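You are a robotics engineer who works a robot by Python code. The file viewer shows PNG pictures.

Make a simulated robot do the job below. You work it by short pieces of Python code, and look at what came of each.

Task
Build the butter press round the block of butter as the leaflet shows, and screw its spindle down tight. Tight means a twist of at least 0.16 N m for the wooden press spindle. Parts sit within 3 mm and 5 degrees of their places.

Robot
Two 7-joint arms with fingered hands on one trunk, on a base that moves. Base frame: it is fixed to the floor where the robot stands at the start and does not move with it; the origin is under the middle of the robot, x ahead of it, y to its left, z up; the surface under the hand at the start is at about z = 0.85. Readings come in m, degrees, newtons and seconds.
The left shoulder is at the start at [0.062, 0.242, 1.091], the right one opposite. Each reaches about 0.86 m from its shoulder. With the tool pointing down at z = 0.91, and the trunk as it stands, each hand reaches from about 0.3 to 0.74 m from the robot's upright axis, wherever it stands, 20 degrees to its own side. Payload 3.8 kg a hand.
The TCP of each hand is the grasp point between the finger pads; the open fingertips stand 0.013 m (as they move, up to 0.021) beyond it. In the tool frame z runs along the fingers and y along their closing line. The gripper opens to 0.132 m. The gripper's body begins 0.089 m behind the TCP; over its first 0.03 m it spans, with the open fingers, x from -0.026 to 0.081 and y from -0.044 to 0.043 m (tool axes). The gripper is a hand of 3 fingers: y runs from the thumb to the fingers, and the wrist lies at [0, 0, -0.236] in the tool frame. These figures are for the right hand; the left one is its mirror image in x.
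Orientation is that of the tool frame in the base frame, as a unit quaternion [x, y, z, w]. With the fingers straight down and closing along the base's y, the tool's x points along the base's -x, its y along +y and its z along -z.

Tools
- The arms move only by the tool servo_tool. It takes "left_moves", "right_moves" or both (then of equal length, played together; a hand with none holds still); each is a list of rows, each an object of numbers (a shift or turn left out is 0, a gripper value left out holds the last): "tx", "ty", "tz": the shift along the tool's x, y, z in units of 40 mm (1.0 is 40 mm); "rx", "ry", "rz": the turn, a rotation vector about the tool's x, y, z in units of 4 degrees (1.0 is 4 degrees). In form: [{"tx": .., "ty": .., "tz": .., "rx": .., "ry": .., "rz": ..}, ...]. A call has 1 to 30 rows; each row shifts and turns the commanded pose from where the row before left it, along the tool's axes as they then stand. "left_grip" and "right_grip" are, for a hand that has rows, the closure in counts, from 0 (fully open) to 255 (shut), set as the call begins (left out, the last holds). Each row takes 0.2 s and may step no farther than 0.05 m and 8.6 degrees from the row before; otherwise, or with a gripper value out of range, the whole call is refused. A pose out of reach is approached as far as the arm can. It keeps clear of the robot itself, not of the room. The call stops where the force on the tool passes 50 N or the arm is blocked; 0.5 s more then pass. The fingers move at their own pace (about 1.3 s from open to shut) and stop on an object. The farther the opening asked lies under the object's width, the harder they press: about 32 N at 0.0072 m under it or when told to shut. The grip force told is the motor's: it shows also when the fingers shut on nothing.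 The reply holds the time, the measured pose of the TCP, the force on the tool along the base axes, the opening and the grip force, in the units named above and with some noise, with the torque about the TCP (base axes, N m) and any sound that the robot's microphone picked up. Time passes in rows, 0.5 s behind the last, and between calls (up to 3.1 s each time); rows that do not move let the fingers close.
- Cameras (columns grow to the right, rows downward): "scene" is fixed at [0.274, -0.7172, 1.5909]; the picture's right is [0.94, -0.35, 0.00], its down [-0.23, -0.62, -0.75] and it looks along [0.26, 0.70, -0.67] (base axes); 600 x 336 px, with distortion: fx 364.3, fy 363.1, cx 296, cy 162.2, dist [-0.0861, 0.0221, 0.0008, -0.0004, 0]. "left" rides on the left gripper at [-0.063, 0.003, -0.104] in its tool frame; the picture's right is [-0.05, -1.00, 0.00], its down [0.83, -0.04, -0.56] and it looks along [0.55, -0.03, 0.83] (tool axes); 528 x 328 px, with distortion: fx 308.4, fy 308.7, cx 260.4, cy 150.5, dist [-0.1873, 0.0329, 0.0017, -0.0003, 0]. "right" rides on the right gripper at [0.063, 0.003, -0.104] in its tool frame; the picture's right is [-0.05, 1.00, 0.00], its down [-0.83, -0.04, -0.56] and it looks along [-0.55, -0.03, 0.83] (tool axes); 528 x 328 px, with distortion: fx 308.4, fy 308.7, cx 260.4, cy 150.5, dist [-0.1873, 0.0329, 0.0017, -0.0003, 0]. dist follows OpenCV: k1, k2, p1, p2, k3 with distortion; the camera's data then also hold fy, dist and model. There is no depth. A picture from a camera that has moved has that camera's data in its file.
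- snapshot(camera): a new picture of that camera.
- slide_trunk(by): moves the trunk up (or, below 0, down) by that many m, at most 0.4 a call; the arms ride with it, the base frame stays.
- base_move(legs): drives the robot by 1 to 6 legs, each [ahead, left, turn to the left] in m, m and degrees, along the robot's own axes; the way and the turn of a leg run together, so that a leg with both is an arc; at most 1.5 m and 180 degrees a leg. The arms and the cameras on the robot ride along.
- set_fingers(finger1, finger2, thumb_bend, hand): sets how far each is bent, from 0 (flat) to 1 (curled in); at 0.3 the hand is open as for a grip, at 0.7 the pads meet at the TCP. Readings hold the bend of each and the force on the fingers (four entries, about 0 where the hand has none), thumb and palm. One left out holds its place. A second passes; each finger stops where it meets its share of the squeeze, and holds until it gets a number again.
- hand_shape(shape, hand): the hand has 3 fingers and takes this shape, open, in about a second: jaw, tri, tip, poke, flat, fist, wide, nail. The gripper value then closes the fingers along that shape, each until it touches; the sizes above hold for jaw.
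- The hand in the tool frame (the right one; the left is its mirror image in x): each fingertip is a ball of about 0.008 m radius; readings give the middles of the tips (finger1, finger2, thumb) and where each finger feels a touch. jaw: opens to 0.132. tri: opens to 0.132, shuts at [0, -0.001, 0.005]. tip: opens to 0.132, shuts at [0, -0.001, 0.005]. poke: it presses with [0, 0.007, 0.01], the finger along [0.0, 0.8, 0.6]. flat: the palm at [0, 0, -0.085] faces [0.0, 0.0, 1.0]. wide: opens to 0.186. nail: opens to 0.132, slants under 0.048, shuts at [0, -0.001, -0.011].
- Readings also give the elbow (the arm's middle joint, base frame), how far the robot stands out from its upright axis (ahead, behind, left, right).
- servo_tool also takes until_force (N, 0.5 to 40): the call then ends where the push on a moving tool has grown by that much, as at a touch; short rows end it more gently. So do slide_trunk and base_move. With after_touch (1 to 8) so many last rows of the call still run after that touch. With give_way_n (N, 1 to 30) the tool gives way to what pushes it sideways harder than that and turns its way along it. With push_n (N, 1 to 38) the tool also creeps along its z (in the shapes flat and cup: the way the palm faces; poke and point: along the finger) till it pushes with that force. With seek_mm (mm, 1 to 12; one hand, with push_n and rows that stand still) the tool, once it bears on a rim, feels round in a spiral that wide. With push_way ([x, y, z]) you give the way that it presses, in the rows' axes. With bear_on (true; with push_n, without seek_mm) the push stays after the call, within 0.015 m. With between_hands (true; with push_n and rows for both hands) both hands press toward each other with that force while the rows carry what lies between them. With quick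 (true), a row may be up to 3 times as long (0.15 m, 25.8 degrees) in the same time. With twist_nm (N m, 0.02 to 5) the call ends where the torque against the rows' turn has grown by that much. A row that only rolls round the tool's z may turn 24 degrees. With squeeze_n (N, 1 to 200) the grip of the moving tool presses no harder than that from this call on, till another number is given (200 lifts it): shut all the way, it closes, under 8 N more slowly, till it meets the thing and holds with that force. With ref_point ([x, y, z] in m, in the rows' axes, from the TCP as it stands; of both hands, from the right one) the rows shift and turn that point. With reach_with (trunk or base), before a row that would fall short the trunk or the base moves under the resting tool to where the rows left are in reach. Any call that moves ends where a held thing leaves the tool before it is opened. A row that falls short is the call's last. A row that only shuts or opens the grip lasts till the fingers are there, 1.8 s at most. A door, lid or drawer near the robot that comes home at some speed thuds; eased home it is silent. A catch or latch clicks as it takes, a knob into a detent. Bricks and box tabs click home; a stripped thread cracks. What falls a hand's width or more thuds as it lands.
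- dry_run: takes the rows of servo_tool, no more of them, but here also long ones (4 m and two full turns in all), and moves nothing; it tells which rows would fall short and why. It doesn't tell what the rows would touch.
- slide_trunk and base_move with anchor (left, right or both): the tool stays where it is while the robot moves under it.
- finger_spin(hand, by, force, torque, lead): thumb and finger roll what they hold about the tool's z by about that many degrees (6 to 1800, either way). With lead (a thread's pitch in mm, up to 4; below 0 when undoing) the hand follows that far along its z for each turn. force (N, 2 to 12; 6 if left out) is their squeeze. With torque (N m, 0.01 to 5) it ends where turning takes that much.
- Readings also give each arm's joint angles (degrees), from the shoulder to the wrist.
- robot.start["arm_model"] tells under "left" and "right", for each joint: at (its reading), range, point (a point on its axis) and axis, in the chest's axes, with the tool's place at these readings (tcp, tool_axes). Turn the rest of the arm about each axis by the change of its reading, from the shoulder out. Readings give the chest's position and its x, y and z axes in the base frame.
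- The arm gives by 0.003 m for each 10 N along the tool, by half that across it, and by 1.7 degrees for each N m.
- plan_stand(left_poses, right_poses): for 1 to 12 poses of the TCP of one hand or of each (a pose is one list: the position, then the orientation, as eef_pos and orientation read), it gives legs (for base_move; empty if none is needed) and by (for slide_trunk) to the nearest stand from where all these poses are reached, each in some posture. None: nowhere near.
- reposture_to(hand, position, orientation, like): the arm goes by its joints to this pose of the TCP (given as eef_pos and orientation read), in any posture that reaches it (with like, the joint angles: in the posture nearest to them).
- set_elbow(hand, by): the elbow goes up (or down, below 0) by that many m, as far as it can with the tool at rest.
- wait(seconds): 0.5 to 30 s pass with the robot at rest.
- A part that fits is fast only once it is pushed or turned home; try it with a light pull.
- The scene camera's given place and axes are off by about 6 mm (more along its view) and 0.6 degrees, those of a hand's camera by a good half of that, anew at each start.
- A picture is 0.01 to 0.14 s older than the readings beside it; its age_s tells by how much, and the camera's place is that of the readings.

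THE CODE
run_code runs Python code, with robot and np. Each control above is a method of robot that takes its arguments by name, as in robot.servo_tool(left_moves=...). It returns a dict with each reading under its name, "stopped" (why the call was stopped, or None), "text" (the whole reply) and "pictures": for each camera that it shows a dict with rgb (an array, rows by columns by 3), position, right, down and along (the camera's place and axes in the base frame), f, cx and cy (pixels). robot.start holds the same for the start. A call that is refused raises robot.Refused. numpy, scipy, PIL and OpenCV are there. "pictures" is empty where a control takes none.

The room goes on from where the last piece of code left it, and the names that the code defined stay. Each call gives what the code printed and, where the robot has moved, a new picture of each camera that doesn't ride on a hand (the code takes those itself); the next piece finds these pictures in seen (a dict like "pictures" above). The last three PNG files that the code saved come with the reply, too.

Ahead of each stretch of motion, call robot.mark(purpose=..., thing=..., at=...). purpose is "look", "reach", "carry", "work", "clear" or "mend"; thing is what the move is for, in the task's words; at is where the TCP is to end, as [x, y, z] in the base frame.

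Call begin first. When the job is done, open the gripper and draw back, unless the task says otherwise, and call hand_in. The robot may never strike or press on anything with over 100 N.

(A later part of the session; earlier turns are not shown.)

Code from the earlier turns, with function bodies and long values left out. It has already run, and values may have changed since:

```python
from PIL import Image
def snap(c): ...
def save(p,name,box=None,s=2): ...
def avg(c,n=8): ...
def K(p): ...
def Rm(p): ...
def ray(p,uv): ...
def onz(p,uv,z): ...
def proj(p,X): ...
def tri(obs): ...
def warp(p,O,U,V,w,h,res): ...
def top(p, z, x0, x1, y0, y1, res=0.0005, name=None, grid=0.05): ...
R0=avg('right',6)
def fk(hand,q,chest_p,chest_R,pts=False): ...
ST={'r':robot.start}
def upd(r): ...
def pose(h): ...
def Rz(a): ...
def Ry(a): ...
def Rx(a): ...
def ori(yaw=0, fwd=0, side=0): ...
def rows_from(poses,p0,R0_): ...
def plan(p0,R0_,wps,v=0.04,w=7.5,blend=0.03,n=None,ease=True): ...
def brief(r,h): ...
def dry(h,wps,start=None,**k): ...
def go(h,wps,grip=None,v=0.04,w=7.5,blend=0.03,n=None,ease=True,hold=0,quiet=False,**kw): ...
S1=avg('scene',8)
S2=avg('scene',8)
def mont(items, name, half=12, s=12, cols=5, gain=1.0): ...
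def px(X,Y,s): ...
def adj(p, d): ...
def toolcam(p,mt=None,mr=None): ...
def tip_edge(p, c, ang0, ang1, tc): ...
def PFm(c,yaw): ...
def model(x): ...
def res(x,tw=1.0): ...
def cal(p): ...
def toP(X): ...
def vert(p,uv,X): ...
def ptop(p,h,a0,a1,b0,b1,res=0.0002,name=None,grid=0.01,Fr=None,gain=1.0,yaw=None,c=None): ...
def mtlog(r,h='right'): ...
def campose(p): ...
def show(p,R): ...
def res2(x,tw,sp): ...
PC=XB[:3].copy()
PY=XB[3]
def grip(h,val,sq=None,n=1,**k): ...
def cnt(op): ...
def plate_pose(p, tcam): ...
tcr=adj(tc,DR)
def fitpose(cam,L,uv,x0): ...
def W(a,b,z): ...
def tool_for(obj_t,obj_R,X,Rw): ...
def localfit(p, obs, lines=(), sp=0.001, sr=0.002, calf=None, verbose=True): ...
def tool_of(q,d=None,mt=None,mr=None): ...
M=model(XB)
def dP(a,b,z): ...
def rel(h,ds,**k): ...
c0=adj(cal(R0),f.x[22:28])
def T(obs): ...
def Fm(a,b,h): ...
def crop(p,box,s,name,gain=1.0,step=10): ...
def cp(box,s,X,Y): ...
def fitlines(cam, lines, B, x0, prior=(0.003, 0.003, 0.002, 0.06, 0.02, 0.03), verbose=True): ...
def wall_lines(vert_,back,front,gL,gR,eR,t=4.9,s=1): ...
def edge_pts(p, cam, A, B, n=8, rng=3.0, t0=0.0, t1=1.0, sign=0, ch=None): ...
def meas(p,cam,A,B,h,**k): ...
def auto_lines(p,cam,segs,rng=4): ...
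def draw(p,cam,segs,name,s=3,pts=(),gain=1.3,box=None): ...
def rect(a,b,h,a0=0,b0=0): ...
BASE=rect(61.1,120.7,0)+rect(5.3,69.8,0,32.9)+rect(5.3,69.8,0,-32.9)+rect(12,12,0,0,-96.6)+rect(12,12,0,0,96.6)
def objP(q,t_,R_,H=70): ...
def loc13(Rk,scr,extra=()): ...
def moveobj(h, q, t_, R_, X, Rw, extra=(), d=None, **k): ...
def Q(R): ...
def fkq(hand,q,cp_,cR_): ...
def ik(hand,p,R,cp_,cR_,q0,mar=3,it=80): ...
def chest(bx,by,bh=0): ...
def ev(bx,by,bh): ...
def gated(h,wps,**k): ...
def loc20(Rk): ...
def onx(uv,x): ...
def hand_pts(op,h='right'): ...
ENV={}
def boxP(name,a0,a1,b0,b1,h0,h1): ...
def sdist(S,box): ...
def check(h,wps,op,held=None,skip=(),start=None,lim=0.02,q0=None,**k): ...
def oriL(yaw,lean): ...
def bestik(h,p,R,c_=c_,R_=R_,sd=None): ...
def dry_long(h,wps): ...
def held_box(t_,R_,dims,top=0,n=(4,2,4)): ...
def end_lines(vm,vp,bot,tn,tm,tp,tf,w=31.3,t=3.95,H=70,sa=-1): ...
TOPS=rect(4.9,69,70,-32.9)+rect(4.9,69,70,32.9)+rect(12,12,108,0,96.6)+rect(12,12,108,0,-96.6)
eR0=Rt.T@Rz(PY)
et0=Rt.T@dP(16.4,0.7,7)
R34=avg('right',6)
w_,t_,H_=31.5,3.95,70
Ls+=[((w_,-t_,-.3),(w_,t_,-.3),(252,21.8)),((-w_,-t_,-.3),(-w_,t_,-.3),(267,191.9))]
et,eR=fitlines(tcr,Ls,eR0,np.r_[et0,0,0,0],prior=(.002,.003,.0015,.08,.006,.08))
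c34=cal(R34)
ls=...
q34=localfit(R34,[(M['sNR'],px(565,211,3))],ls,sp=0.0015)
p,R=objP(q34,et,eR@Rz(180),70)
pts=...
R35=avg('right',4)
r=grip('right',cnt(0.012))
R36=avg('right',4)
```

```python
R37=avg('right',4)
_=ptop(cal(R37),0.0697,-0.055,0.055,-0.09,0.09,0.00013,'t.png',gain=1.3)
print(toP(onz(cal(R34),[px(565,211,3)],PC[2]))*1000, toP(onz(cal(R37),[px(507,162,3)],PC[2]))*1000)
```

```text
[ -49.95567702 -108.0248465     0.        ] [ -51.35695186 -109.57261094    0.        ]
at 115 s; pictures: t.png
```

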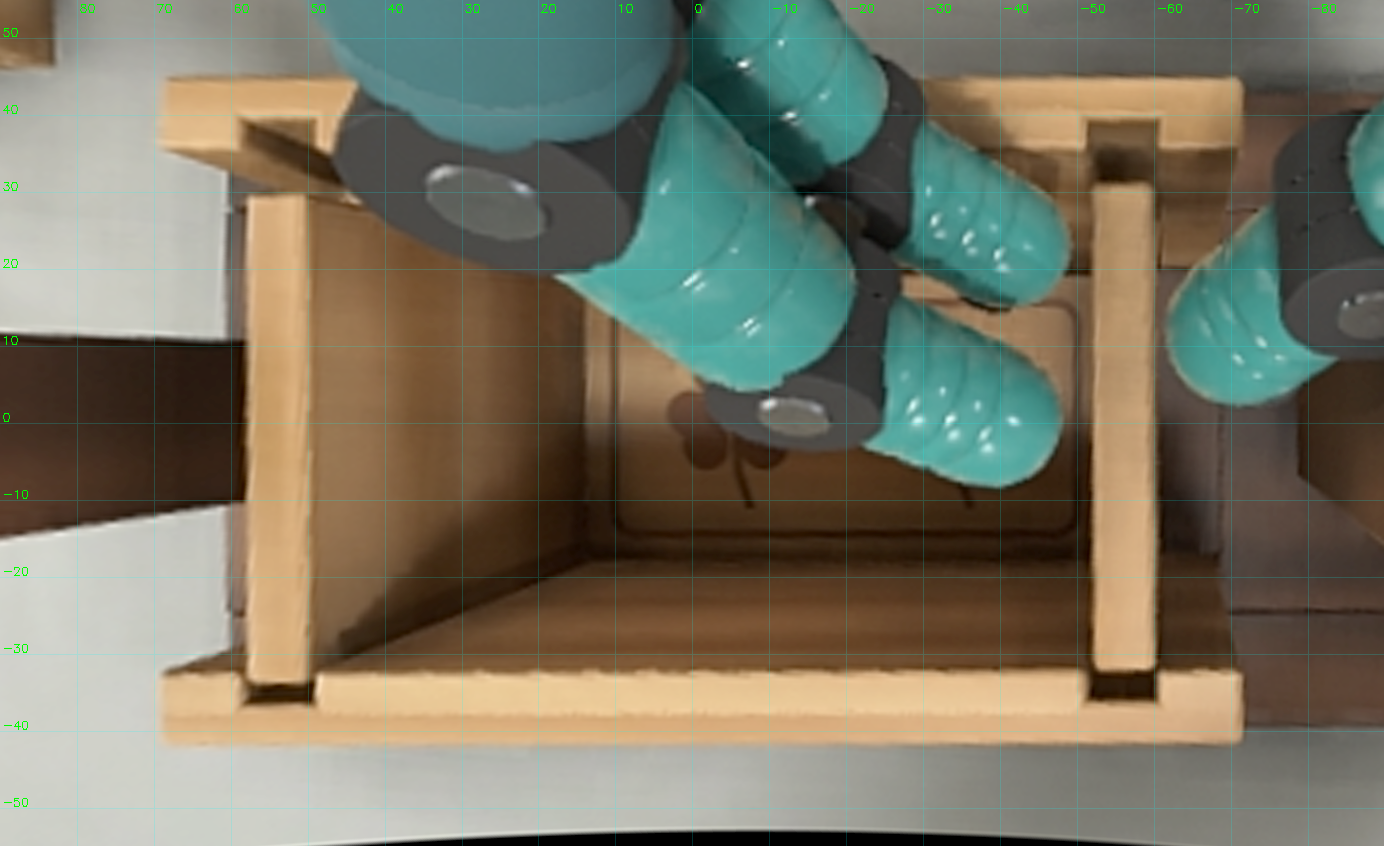

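```python
boxP('endR',-31,31,-58,-50,0,70); boxP('wallF',28,46,-69,69,0,70); boxP('wallN',-46,-28,-69,69,0,70)
wa=[(Fm(22,-46,104),Rz(-5)@oriL(0,-27)),(Fm(16,-15,112),Rz(-35)@oriL(0,-14))]
wb=[(Fm(4,-8,105),Rz(-75)@oriL(0,-3)),(Fm(0,-8,90),oriL(-90,0)),(Fm(0,-8,62),None)]
qa=check('right',wa,0.012,blend=0.008); qb=check('right',wb,0.104,start=wa[-1],q0=qa,blend=0.01)
```

```text
ik err 0.2 q [133.  84. -99. 110. 124. -87. -16.] | postR-th 1@0.00, tenonR-th 5@0.52, wallF-f2 8@0.00, endR-f2 12@0.00, endR-th 13@0.00, wallF-th 16@0.00
ik err 0.3 q [ 136.   86. -107.  128.  107.  -75.   53.] | wallN-th 6@0.97, wallF-f1 6@0.97, wallF-f2 6@0.97, tenonR-th 14@0.00, tenonL-cam 15@0.97, postR-th 17@0.00
at 115 s; pictures: none, as the robot has not moved
```

```python
robot.mark(purpose='mend',thing='long walls, squeezed upright onto the end walls',at=list(Fm(0,-8,62)))
r=gated('right',wa,blend=0.008,w=8,quiet=True)
r=gated('right',wb,grip=cnt(0.104),blend=0.01,w=8,v=0.03)
R38=avg('right',2); save(R38,'r2.png',None,2)
```

```text
7 every row is in reach
right fingertips at the last pose, as now bent (base frame): [[0.513, -0.132, 0.981], [0.534, -0.142, 0.975], [0.512, -0.163, 0.98]]
10 every row is in reach
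right fingertips at the last pose, as now bent (base frame): [[0.512, -0.13, 0.929], [0.516, -0.154, 0.929], [0.487, -0.147, 0.931]]
right t=119.4 p=[ 0.5022 -0.144   0.9339] yaw=-80.2 fwd=0.1 side=-0.3 F=[0.3, -0.5, 0.5] M=[0.02, 0.02, 0.01] open=0.1002 gf=0.0 ff=[0.0, 0.1, 0.1, 0.0, 0.0, 0.0] q=[138.5, 85.7, -108.3, 127.4, 107.7, -75.0, 53.3] elb=[0.3471, -0.3898, 1.2423] stopped=None
    ["right joints allow a turn about the tool's z of: [120.0, -220.0]"]
at 119 s; pictures: scene, r2.png
```

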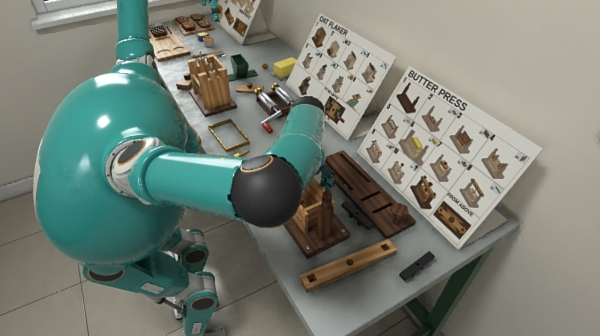

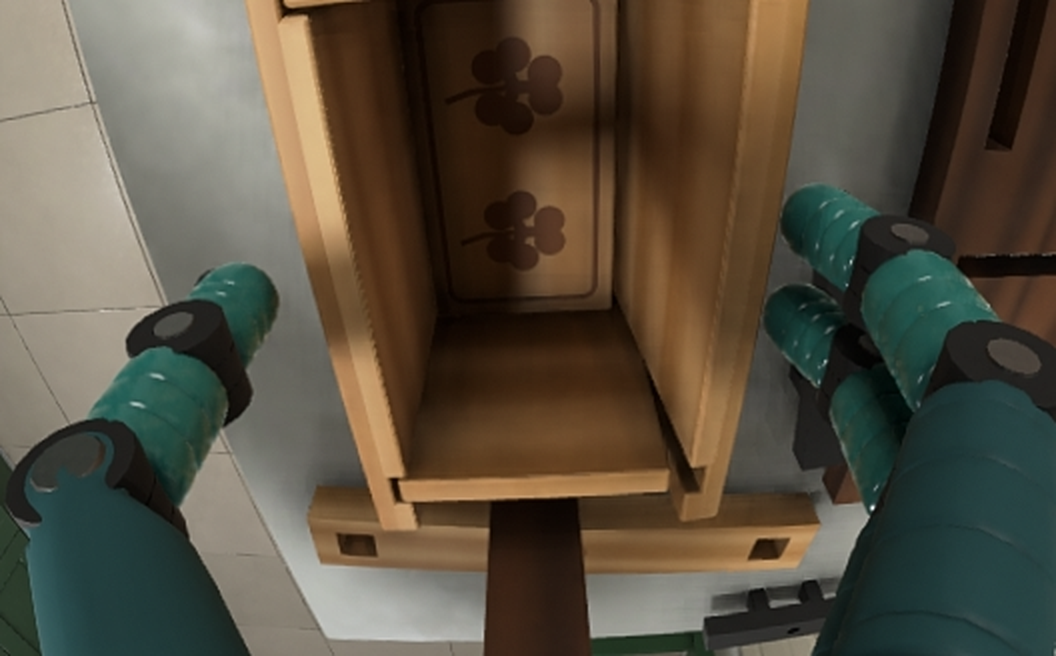

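```python
r=grip('right',cnt(0.068),3)
R39=avg('right',3); save(R39,'r2.png',None,2)
_=ptop(cal(R39),0.0697,-0.055,0.055,-0.09,0.09,0.00013,'t.png',gain=1.3)
```

```text
right t=120.9 p=[ 0.5026 -0.1441  0.934 ] yaw=-80.2 fwd=0.0 side=-0.4 F=[1.0, -0.7, 0.2] M=[0.02, -0.04, 0.02] open=0.0709 gf=3.3 ff=[1.6, 2.1, 0.0, 0.0, 2.4, 0.0] q=[138.5, 85.8, -108.3, 127.4, 107.7, -75.0, 53.3] elb=[0.3471, -0.3898, 1.2423] stopped=None
    ["right joints allow a turn about the tool's z of: [120.0, -220.0]"]
   tips [[0.0122, 0.0405, 0.0053], [-0.0118, 0.0396, 0.0047], [-0.0004, -0.0487, 0.0041]]
at 121 s; pictures: scene, r2.png, t.png
```

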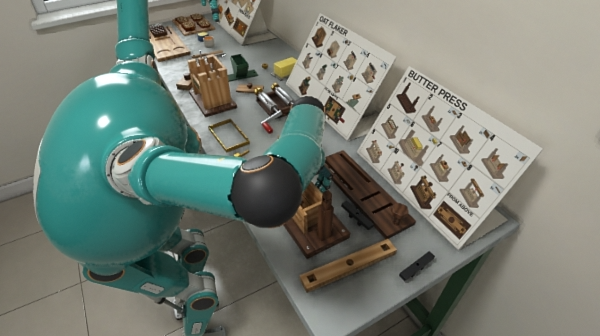

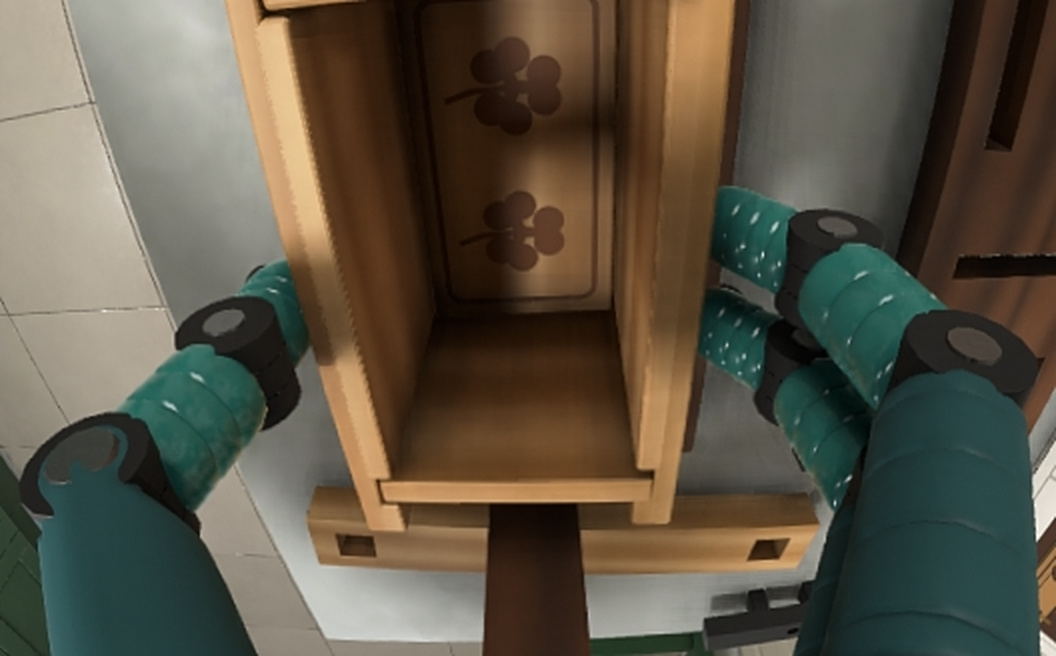

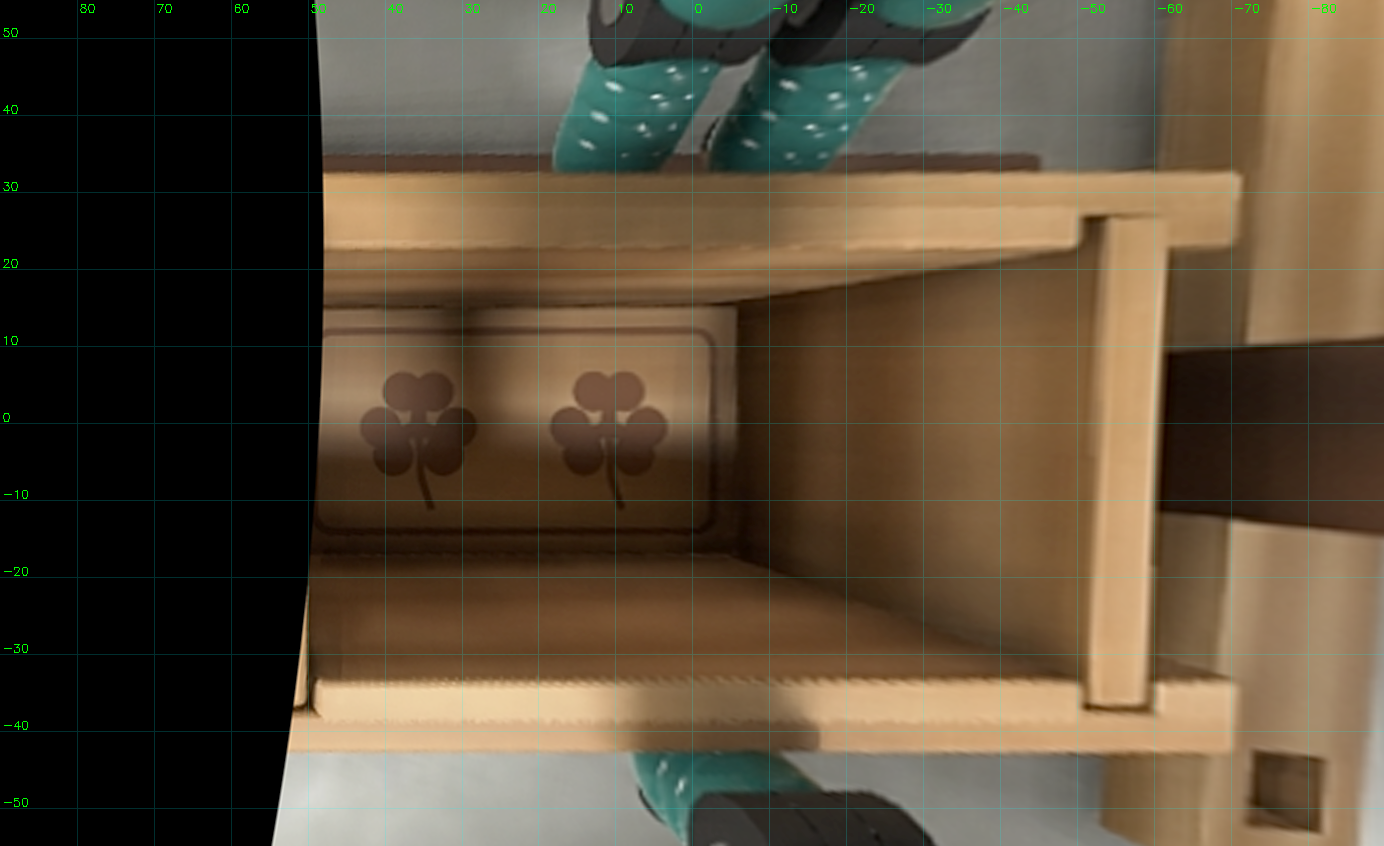

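```python
r=rel('right',[dP(3.8,0,0)],v=0.0015,ease=False); print(r['right_fingertips'])
R40=avg('right',3)
_=ptop(cal(R40),0.0697,-0.055,0.055,-0.09,0.09,0.00013,'t.png',gain=1.3)
```

```text
right t=121.9 p=[ 0.5054 -0.1439  0.9343] yaw=-80.2 fwd=-0.1 side=-0.4 F=[0.3, 0.2, 0.2] M=[0.03, 0.03, 0.02] open=0.0703 gf=3.0 ff=[1.2, 1.6, 0.0, 0.0, 3.3, 0.0] q=[138.2, 85.4, -108.2, 126.7, 107.8, -75.1, 52.9] elb=[0.351, -0.3856, 1.2422] stopped=None
    ["right joints allow a turn about the tool's z of: [120.0, -220.0]"]
[[0.0123, 0.0398, 0.0053], [-0.0118, 0.0396, 0.0047], [-0.0005, -0.0496, 0.0041]]
at 122 s; pictures: scene, t.png
```

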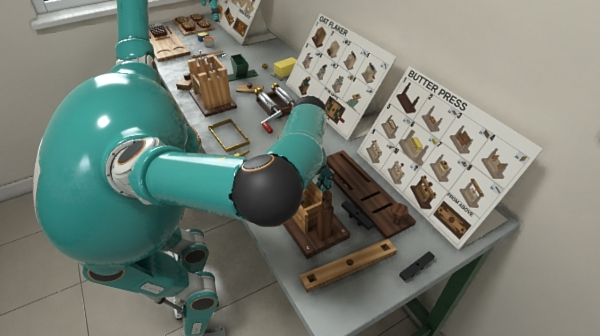

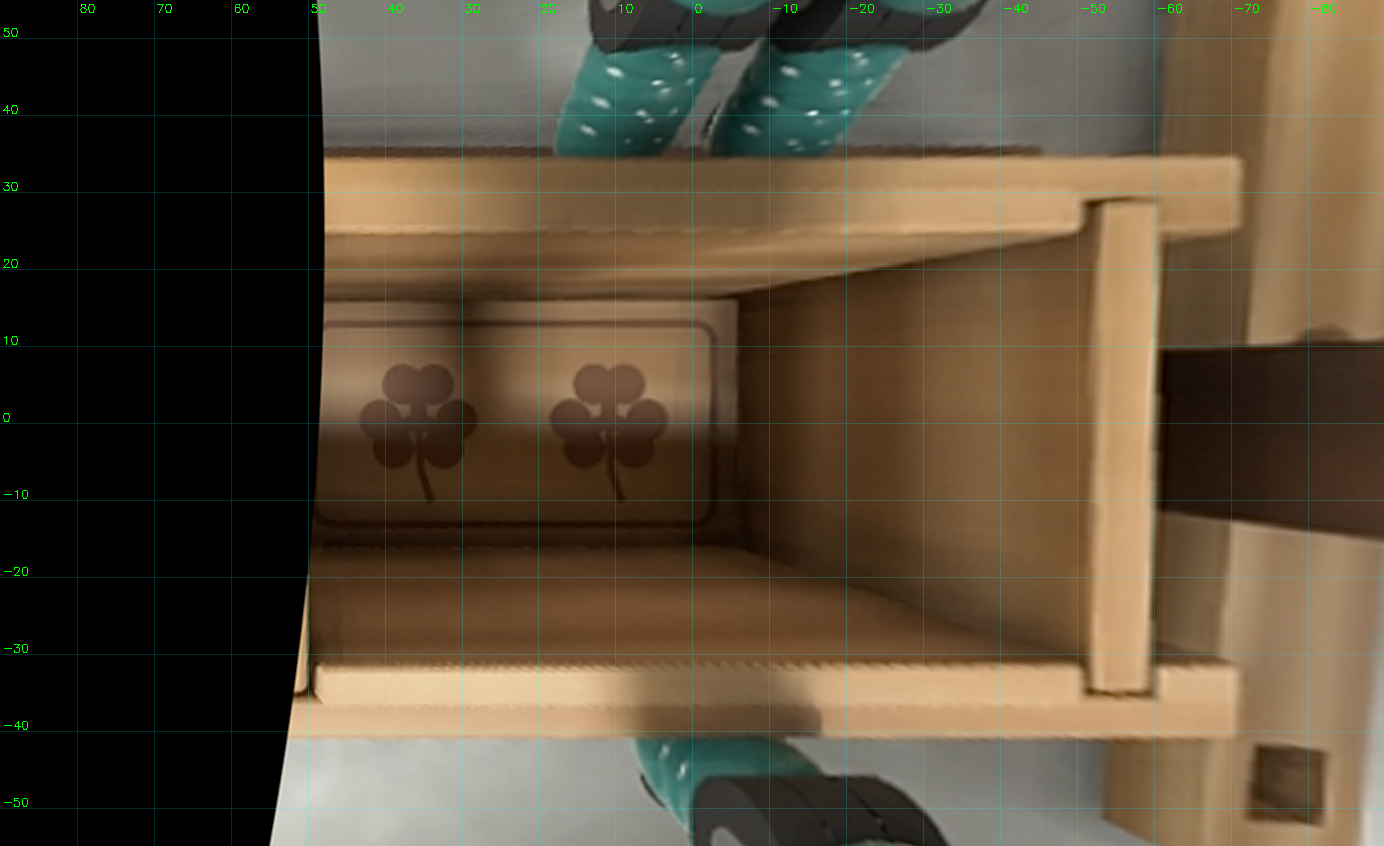

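```python
Sx=avg('scene',10)
# correct the scene camera with points known from the hand camera
obsS=[(M['sNR'],(250+347/6-.5,120+765/6-.5)),(M['sFR'],(250+557/6-.5,120+662/6-.5))]
b5=(190,105,270,170); b6=(255,45,315,90)
Image.fromarray(np.hstack([crop(S1,b5,11,None),np.pad(crop(S1,b6,14,None),((0,85),(0,0),(0,0)))])).save('m.png')
bS2=(255,160,365,300); crop(S2,bS2,9,'m2.png',gain=1.4)
dry_long('left',[(np.array([0.55,0.55,1.15]),ori(10)),(np.array([0.715,0.605,1.02]),ori(18)),(np.array([0.715,0.605,0.89]),ori(18)),(np.array([0.70,0.605,1.06]),ori(18)),(np.array([0.58,0.3,1.08]),ori(-30)),(Fm(60,60,200),ori(-80)),(Fm(0,0,140),ori(-80)),(Fm(0,0,80),ori(-80))])
```

```text
left hand would fall short: row 2, 3, 4, 5, 6, 7, 8 (row 2: joint 2 at its end (1 is at the shoulder); short by 0.069 m and 3.0 degrees; the last pose is in reach with the trunk moved by -0.2 m; with reach_with the robot looks for a place from which the rows are in reach)
left fingertips at the last pose, as now bent (base frame): [[0.575, -0.137, 0.947], [0.571, -0.113, 0.947], [0.426, -0.151, 0.948]]
at 122 s; pictures: scene, m.png, m2.png
```

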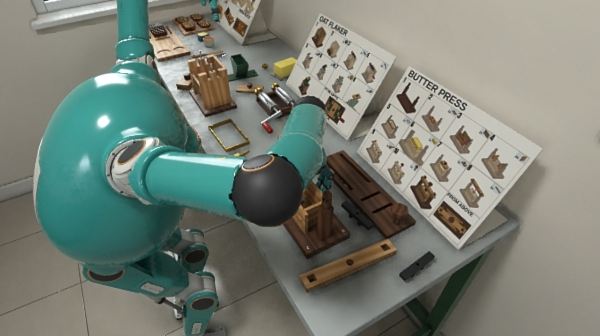

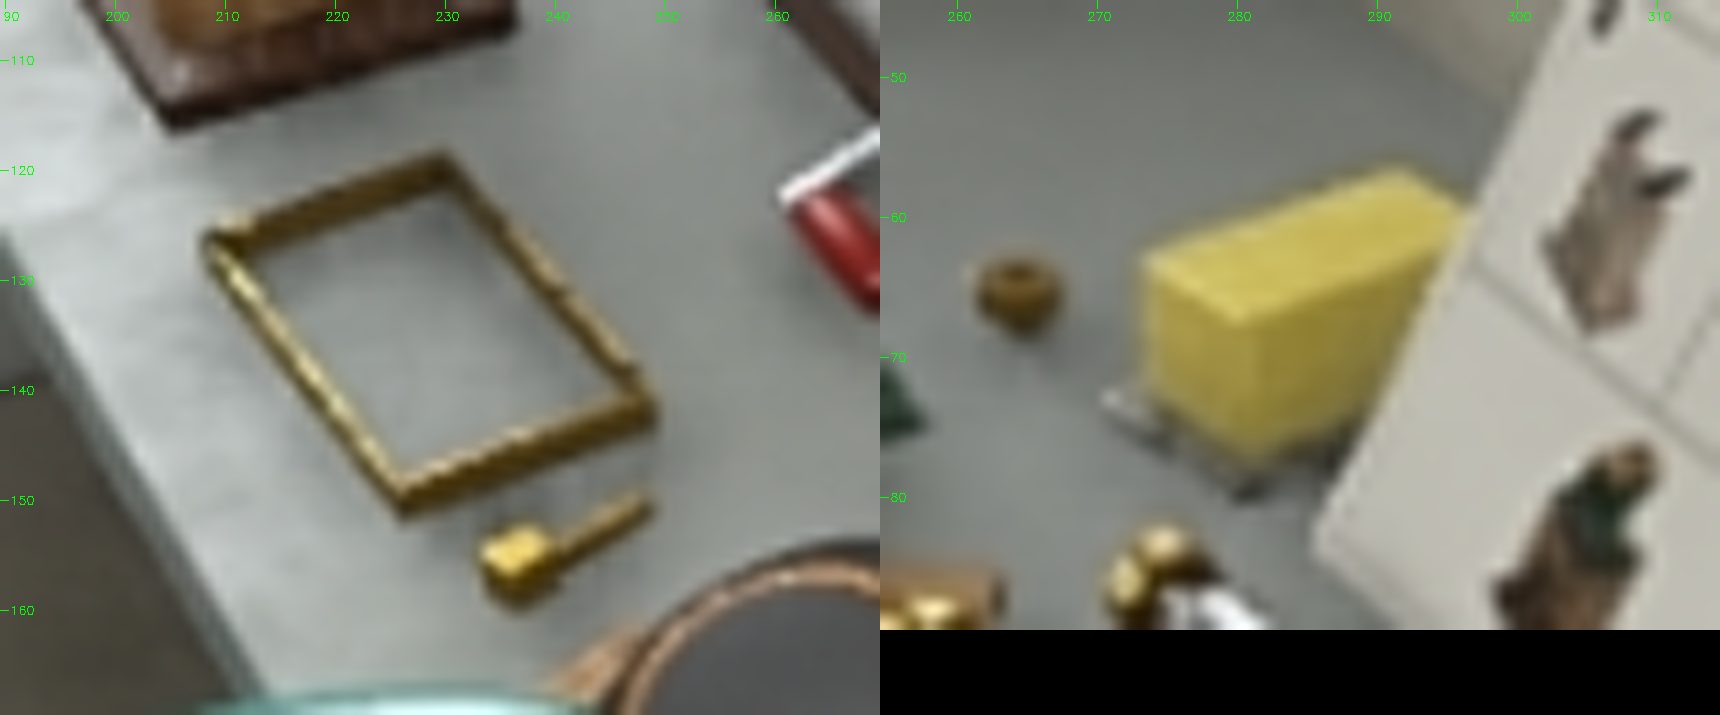

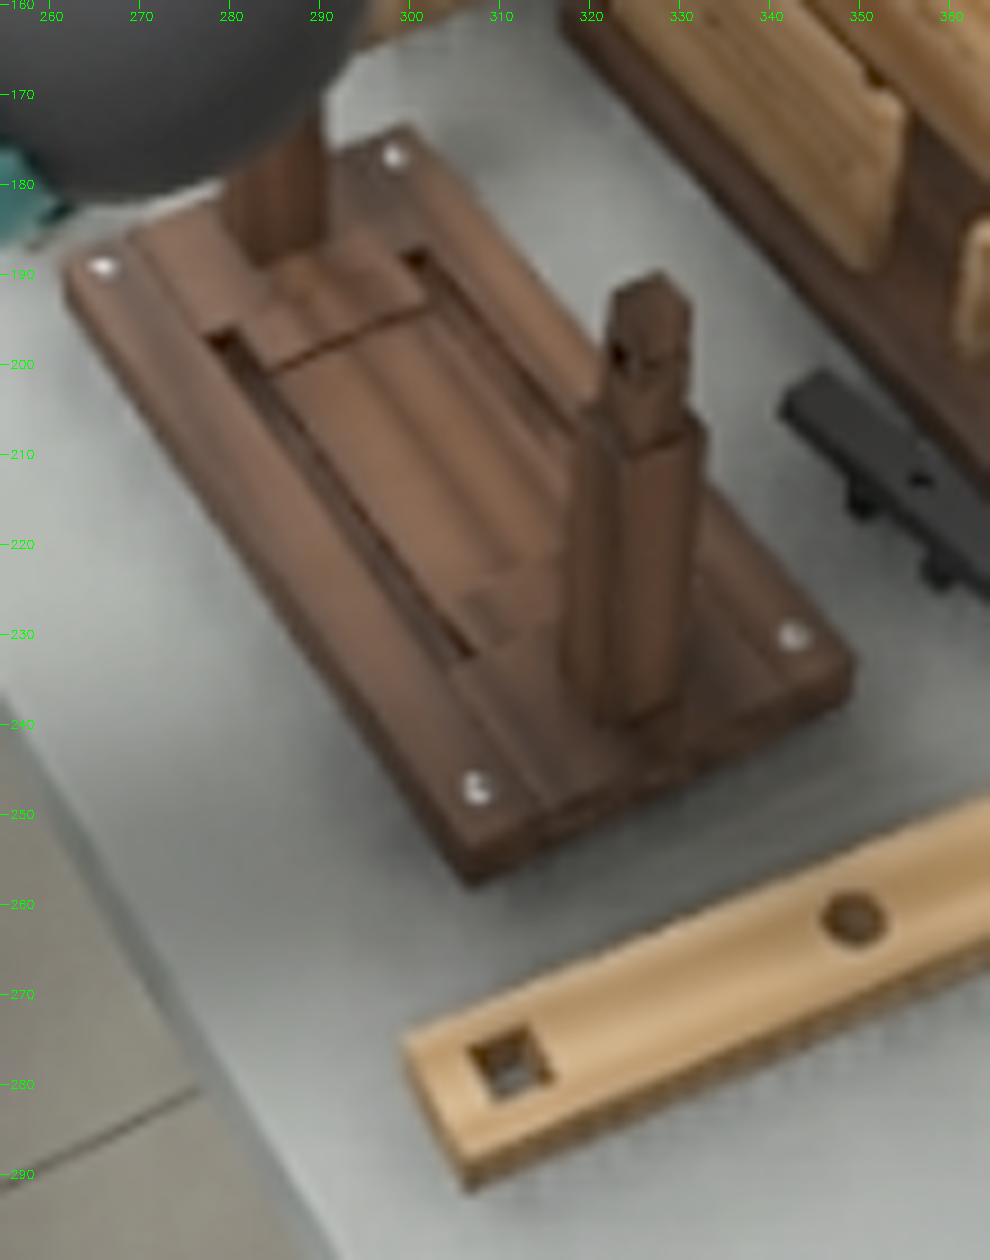

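```python
obsS=[(M['sNL'],(266.0,189.1)),(M['sFL'],(298.4,176.8)),(M['sFR'],(342.8,230.1)),(M['sNR'],(307.6,247.1)),(Fm(0,-96.6,151),(326.7,193.0)),(M['nOR'],(305.2,233.2)),(M['nOL'],(277.2,197.0))]
X1=onz(c0,px(1199,156,2.5),0.862); print(X1)
qS=localfit(S2,obsS,sp=0.006,sr=0.008,calf=lambda p:p)
def sc(p):
    q=dict(p)
    for k_ in ('position','right','down','along'): q[k_]=qS[k_]
    return q
bt=[(226,148.6),(249,140.3),(229.8,118),(207.6,126)]
print('band top',onz(qS,bt,0.862).round(4)); print('band foot',onz(qS,[(226.3,152),(249.3,143.5)],0.85).round(4))
print('butter top',onz(qS,[(273,63),(280,67.7),(291.5,56.3),(297.5,60)],0.905).round(4),onz(qS,[(281,77.7),(273.7,73)],0.855).round(4),onz(qS,[(280.5,80.5),(270.3,73),(285.3,83.5)],0.85).round(4))
print('pin1',onz(qS,[(236.3,154.5)],0.864).round(4),onz(qS,[(248.3,150.5)],0.854).round(4))
bS=(150,30,370,230); print('follower knob',onz(qS,cp(bS,6,222,268),0.89),onz(qS,cp(bS,6,222,268),0.88))
print('flaker',onz(qS,[cp(bS,6,335,518),cp(bS,6,522,462),cp(bS,6,235,378)],0.85).round(3),vert(qS,cp(bS,6,300,275),onz(qS,cp(bS,6,335,475),0.865)).round(3),onz(qS,[cp(bS,6,300,275),cp(bS,6,455,240),cp(bS,6,232,190),cp(bS,6,385,155)],0.985).round(3))
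print('hopper',onz(qS,cp(bS,6,520,290),0.85).round(3),onz(qS,cp(bS,6,545,160),0.92).round(3))
_=ptop(c0,-0.010,0.0,0.0001+0.1,0.3,0.45,0.0002,None)
crop(R0,(440,0,528,80),10,'m.png',gain=1.3)
```

```text
[0.44337204 0.20095194 0.862     ]
cam shift (press axes, mm) [-1.36  6.12  0.61] rot [-0.21 -0.23 -0.24] res [ 0.7  0.5  0.1  0.  -0.1 -0.2  0.2 -0.2  0.  -0.5 -1.3  0.6 -0.2  0. ]
band top [[0.3662 0.1844 0.862 ]
 [0.4446 0.2001 0.862 ]
 [0.4131 0.3446 0.862 ]
 [0.3321 0.3246 0.862 ]]
band foot [[0.3651 0.1823 0.85  ]
 [0.4441 0.1986 0.85  ]]
butter top [[0.6542 0.6073 0.905 ]
 [0.6682 0.5583 0.905 ]
 [0.7458 0.6394 0.905 ]
 [0.7576 0.5983 0.905 ]] [[0.6736 0.5659 0.855 ]
 [0.6576 0.6147 0.855 ]] [[0.6671 0.553  0.85  ]
 [0.6467 0.6287 0.85  ]
 [0.6776 0.5232 0.85  ]]
pin1 [0.3898 0.1431 0.864 ] [0.4314 0.1608 0.854 ]
follower knob [0.30931449 0.66666785 0.89      ] [0.30985195 0.68631225 0.88      ]
flaker [[0.336 0.405 0.85 ]
 [0.455 0.425 0.85 ]
 [0.301 0.59  0.85 ]] [0.344 0.428 0.999] [[0.346 0.455 0.985]
 [0.438 0.465 0.985]
 [0.322 0.579 0.985]
 [0.42  0.593 0.985]]
hopper [0.502 0.638 0.85 ] [0.538 0.684 0.92 ]
at 122 s; pictures: m.png
```

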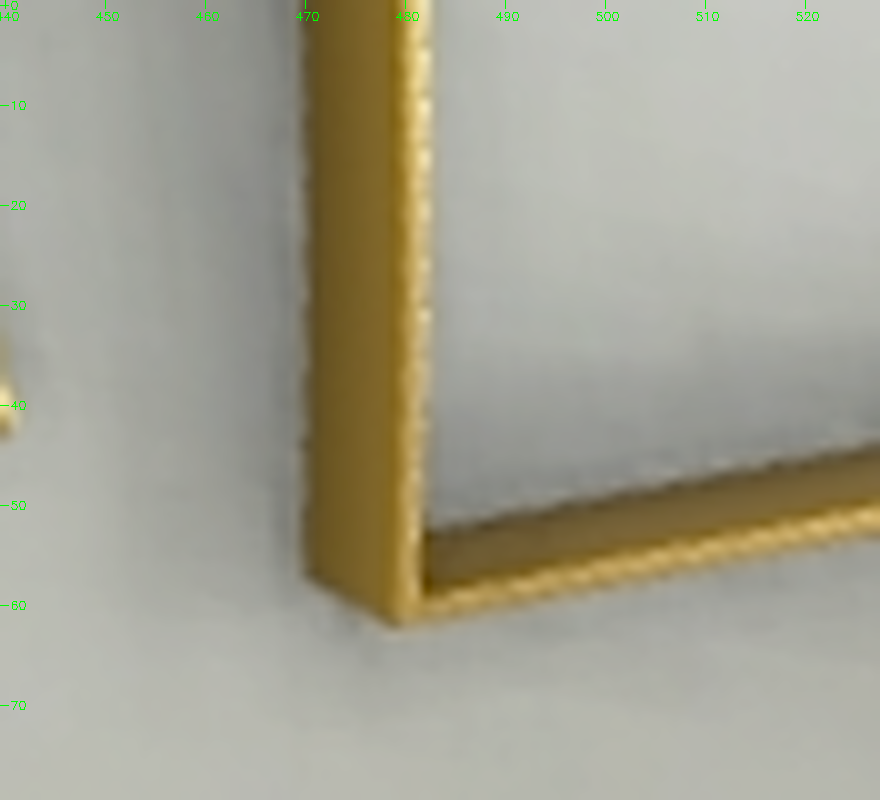

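```python
a=onz(c0,(469.8,57.3),0.85); print(a,vert(c0,(478.8,62.6),a))
st=ST['r']; c_=np.array(st['chest position']); R_=np.array(st['chest axes']).T; print(c_)
sdL=[[120,50,-80,70,100,-95,0],[120,50,80,70,-100,-95,0],[120,50,80,70,80,95,0],[120,50,-80,70,-80,95,0],[-14,50,80,70,-100,-95,0],[-14,50,-80,70,100,-95,0],[-14,50,80,70,80,95,0],[-14,50,-80,70,-80,95,0]]
for nm,p,R in (('hover',np.array([0.66,0.585,1.06]),ori(18)),('butter',np.array([0.706,0.6,0.89]),ori(18)),('press',Fm(0,0,150),ori(-80)),('press+',Fm(0,0,150),ori(100))):
    print(nm)
    for o in bestik('left',p,R,c_,R_,sdL):
        if o[1]<3: print('   ',o)
```

```text
[0.44317499 0.19928056 0.85      ] [0.4433078  0.19922865 0.86366351]
[0.1348 0.0907 1.0984]
hover
    ([125.0, 82.0, -87.0, 56.0, 103.0, -104.0, 109.0], np.float64(0.1), [0.37, 0.56, 1.22])
    ([125.0, 29.0, 87.0, 56.0, -92.0, -110.0, 49.0], np.float64(0.1), [0.49, 0.36, 1.19])
    ([130.0, 29.0, 96.0, 56.0, 79.0, 105.0, -131.0], np.float64(0.0), [0.49, 0.36, 1.21])
    ([120.0, 82.0, -77.0, 56.0, -82.0, 107.0, -70.0], np.float64(0.0), [0.38, 0.57, 1.2])
    ([138.0, 31.0, 110.0, 55.0, -116.0, -97.0, 52.0], np.float64(0.0), [0.47, 0.36, 1.25])
    ([-45.0, 145.0, 67.0, 36.0, 118.0, -101.0, 99.0], np.float64(0.3), [0.38, 0.52, 1.23])
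    ([112.0, 80.0, -62.0, 55.0, -90.0, 112.0, -70.0], np.float64(0.2), [0.38, 0.57, 1.19])
    ([-45.0, 145.0, 67.0, 36.0, -62.0, 101.0, -81.0], np.float64(0.3), [0.38, 0.52, 1.23])
butter
    ([106.0, 74.0, -88.0, 47.0, 106.0, -85.0, 104.0], np.float64(0.1), [0.41, 0.55, 1.14])
    ([111.0, 29.0, 99.0, 47.0, -85.0, -95.0, 56.0], np.float64(0.1), [0.5, 0.38, 1.11])
    ([113.0, 29.0, 103.0, 47.0, 91.0, 93.0, -124.0], np.float64(0.1), [0.5, 0.38, 1.11])
    ([102.0, 73.0, -80.0, 47.0, -79.0, 88.0, -76.0], np.float64(0.1), [0.41, 0.55, 1.13])
    ([116.0, 30.0, 111.0, 47.0, -97.0, -89.0, 56.0], np.float64(0.0), [0.5, 0.38, 1.13])
    ([95.0, 72.0, -62.0, 47.0, -91.0, 93.0, -75.0], np.float64(0.2), [0.41, 0.55, 1.11])
    ([89.0, 69.0, -45.0, 46.0, -103.0, 98.0, -76.0], np.float64(0.1), [0.41, 0.55, 1.09])
press
    ([142.0, 4.0, -78.0, 55.0, 113.0, -94.0, 92.0], np.float64(0.3), [0.43, 0.15, 1.23])
    ([137.0, 2.0, -68.0, 54.0, -77.0, 99.0, -86.0], np.float64(0.3), [0.44, 0.15, 1.2])
    ([126.0, -5.0, -46.0, 54.0, 78.0, -113.0, 94.0], np.float64(0.0), [0.44, 0.13, 1.15])
    ([128.0, -3.0, -50.0, 54.0, 82.0, -111.0, 94.0], np.float64(0.1), [0.44, 0.14, 1.16])
    ([132.0, -0.0, -59.0, 54.0, -87.0, 105.0, -86.0], np.float64(0.1), [0.44, 0.15, 1.18])
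press+
    ([137.0, 2.0, -68.0, 54.0, 103.0, -99.0, -86.0], np.float64(0.3), [0.44, 0.15, 1.2])
    ([142.0, 4.0, -78.0, 54.0, -67.0, 94.0, 92.0], np.float64(0.3), [0.43, 0.15, 1.23])
    ([128.0, -3.0, -50.0, 54.0, -98.0, 111.0, 94.0], np.float64(0.1), [0.44, 0.14, 1.16])
at 122 s; pictures: none, as the robot has not moved
```

```python
def boxW(name,c,yaw,hs): ENV[name]=(np.array(c,float),Rz(yaw),np.array(hs,float))
boxW('flaker',[0.383,0.51,0.925],10,[0.06,0.085,0.085]); boxW('hopper',[0.52,0.66,0.89],10,[0.04,0.04,0.045]); boxW('rollers',[0.585,0.38,0.875],10,[0.05,0.09,0.03])
boxP('wallF',28,38,-69,69,0,70); boxP('wallN',-38,-28,-69,69,0,70)
ENV['leaflet2']=(ENV['leaflet'][0]+np.array([0.678,0.523,0])-np.array([0.74,0.025,0]),ENV['leaflet'][1],np.array([0.21,0.16,0.01]))
pLh=np.array([0.66,0.585,1.07]); RLh=ori(18)
qL,e,el=ik('left',pLh,RLh,c_,R_,[122,82,-82,56,-80,105,-70]); print(qL.round(),e)
q0=np.array(st['left_joint angles'])
for t in np.linspace(0,1,9):
    x,T_,P,A=fkq('left',q0+(qL-q0)*t,c_,R_); print(x.round(3),T_[:,2].round(2),P[3].round(2))
```

```text
[124.  81. -82.  54. -80. 107. -71.] 4.201753326999925e-05
[0.41  0.402 1.222] [ 0.  0. -1.] [0.21 0.56 1.31]
[0.437 0.46  1.222] [ 0.08 -0.12 -0.99] [0.2  0.59 1.28]
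[0.464 0.513 1.204] [ 0.13 -0.23 -0.96] [0.2  0.61 1.25]
[0.495 0.553 1.172] [ 0.15 -0.3  -0.94] [0.22 0.63 1.22]
[0.529 0.576 1.134] [ 0.14 -0.34 -0.93] [0.24 0.63 1.19]
[0.566 0.585 1.097] [ 0.1  -0.34 -0.94] [0.28 0.63 1.18]
[0.601 0.583 1.069] [ 0.06 -0.28 -0.96] [0.32 0.61 1.18]
[0.633 0.581 1.058] [ 0.02 -0.17 -0.99] [0.35 0.59 1.19]
[0.66  0.585 1.07 ] [ 0.  0. -1.] [0.38 0.56 1.21]
at 122 s; pictures: none, as the robot has not moved
```

```python
robot.mark(purpose='reach',thing='block of butter',at=[0.706,0.6,0.895])
r=upd(robot.reposture_to(hand='left',position=list(pLh),orientation=Q(RLh),like=[float(x) for x in qL])); brief(r,'left')
L1=avg('left',4); save(L1,'l.png',None,3)
bc=np.array([0.389,0.2634]); 
wp=[(Fm(2,-8,100),None),(Fm(-45,-2,120),None),(Fm(-85,60,125),None),(Fm(-85,200,120),ori(-78)),(np.r_[bc+[0.004,-0.015],0.975],ori(-77)),(np.r_[bc+[0.002,-0.008],0.925],ori(-77))]
qe=check('right',wp,0.1,blend=0.02)
wp=[(Fm(2,-8,175),None),(Fm(-25,120,185),ori(-79)),(np.r_[bc+[0.004,-0.03],1.0],ori(-77)),(np.r_[bc+[0.002,-0.008],0.925],ori(-77))]
qe=check('right',wp,0.1,blend=0.02); d=dry('right',wp,blend=0.02)
```

```text
left t=126.2 p=[0.6599 0.5847 1.0679] yaw=18.2 fwd=0.1 side=-0.0 F=[0.3, 0.5, 1.1] M=[0.01, 0.0, 0.0] open=0.1319 gf=0.0 ff=[0.0, 0.0, 0.0, 0.0, 0.0, 0.1] q=[123.6, 81.2, -84.1, 54.1, -78.9, 105.8, -71.0] elb=[0.3756, 0.559, 1.2181] stopped=None
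ik err 0.3 q [149.  14. -96.  98. 122. -63.  90.] | wallN-th 9@0.00, tenonL-f1 9@0.29, tenonL-f2 9@0.35, postL-f2 10@0.38, postL-f1 10@0.29, wallF-f2 15@0.00, wallF-f1 15@0.00, tenonL-cam 19@0.00
ik err 0.3 q [151.  14. -98.  98. 124. -61.  89.] | wallN-th 8@0.00, wallF-f2 16@0.00, wallF-f1 16@0.00, tenonL-cam 19@0.00
17 every row is in reach
right fingertips at the last pose, as now bent (base frame): [[0.427, 0.277, 0.921], [0.432, 0.253, 0.921], [0.343, 0.245, 0.922]]
at 126 s; pictures: scene, l.png
```

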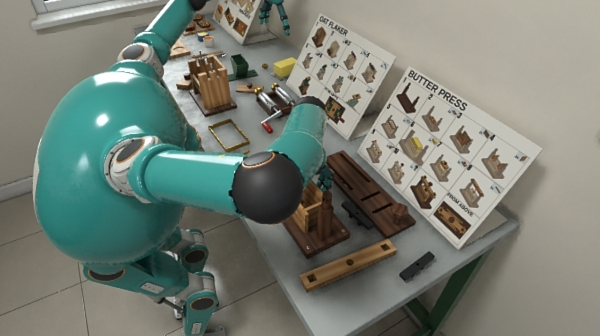

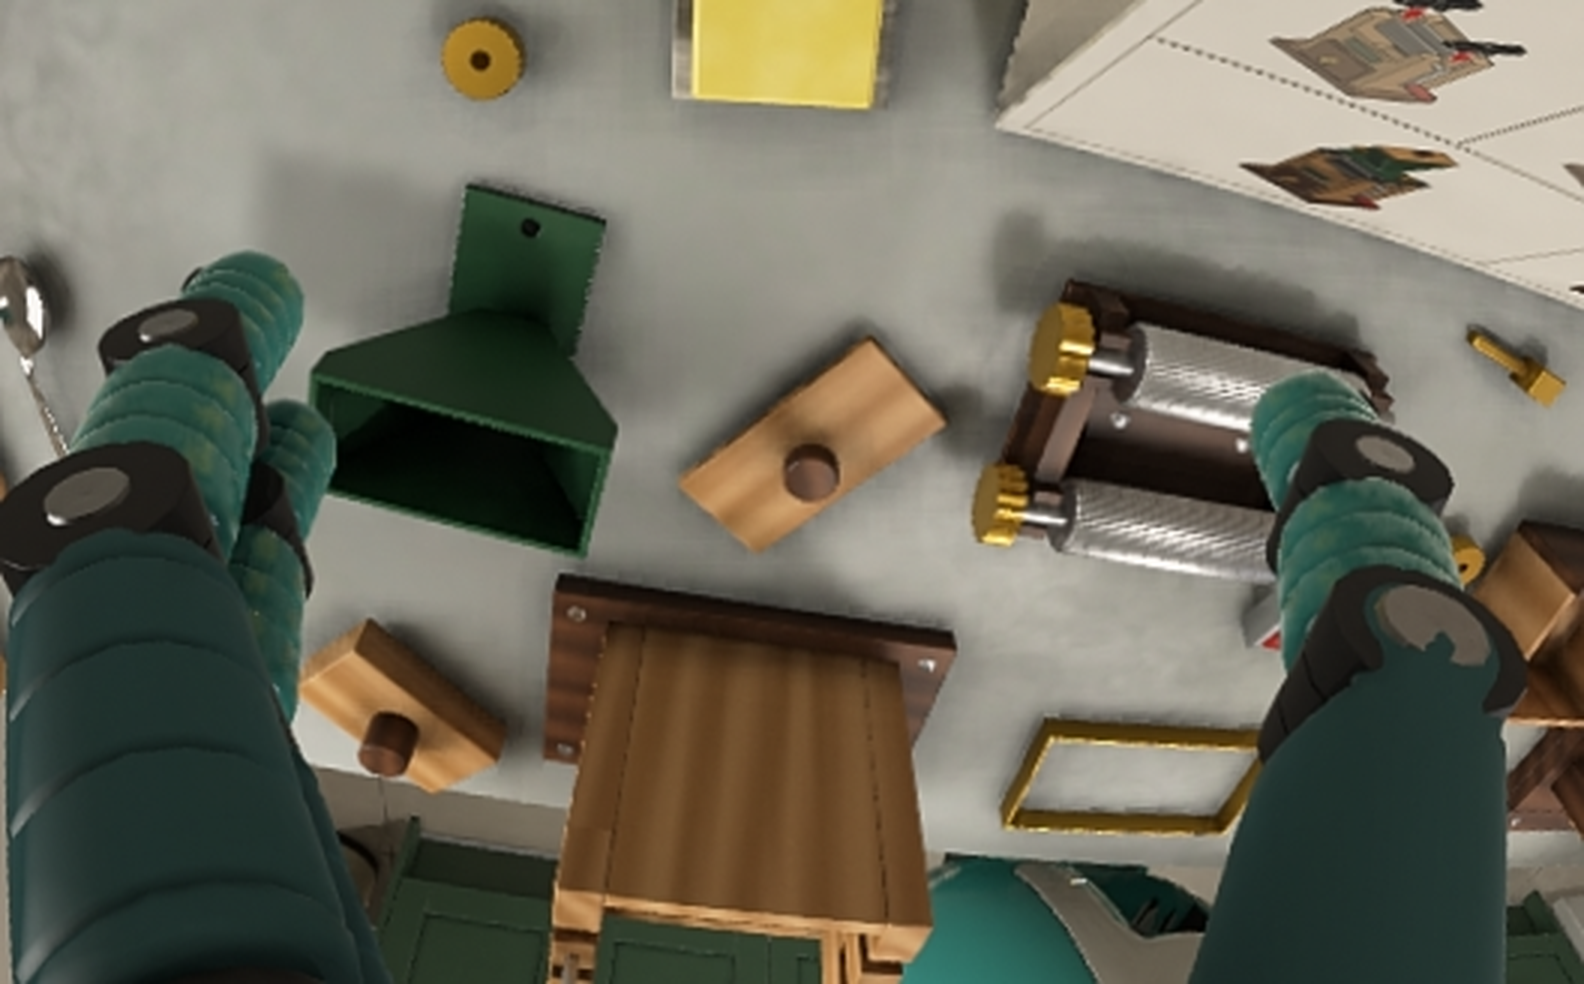

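```python
robot.mark(purpose='reach',thing='brass band',at=[bc[0],bc[1],0.865])
r=grip('right',cnt(0.09))
R41=avg('right',2); _=ptop(cal(R41),0.0697,-0.055,0.055,-0.09,0.09,0.0002,'t2.png',gain=1.3)
r=go('right',wp,grip=cnt(0.105),blend=0.02)
R42=avg('right',4); save(R42,'r.png',None,3)
_=ptop(cal(R42),0.0,-0.06,0.06,-0.16,0.09,0.00017,'t.png',gain=1.2,yaw=13,c=np.r_[bc,0.864])
```

```text
right t=127.5 p=[ 0.5059 -0.1438  0.9344] yaw=-80.2 fwd=0.1 side=-0.2 F=[-0.1, 0.2, 0.0] M=[0.01, 0.02, 0.0] open=0.0889 gf=0.0 ff=[0.0, 0.0, 0.0, 0.0, 0.1, 0.0] q=[137.4, 84.9, -108.6, 126.5, 107.4, -74.3, 52.8] elb=[0.3502, -0.386, 1.2434] stopped=None
    ["right joints allow a turn about the tool's z of: [120.0, -220.0]"]
   tips [[0.012, 0.0514, 0.0052], [-0.0127, 0.0523, 0.0057], [0.0001, -0.0537, 0.004]]
right t=131.4 p=[0.3908 0.2577 0.9245] yaw=-77.2 fwd=-0.0 side=0.0 F=[0.4, -0.6, -0.4] M=[0.01, 0.02, -0.02] open=0.1042 gf=0.1 ff=[0.0, 0.0, 0.0, 0.1, 0.0, 0.0] q=[148.2, 13.9, -95.4, 97.6, 120.8, -63.8, 91.1] elb=[0.4283, -0.015, 1.2783] stopped=None
    ["right joints allow a turn about the tool's z of: [100.0, -270.0]"]
at 131 s; pictures: scene, t2.png, r.png, t.png
```

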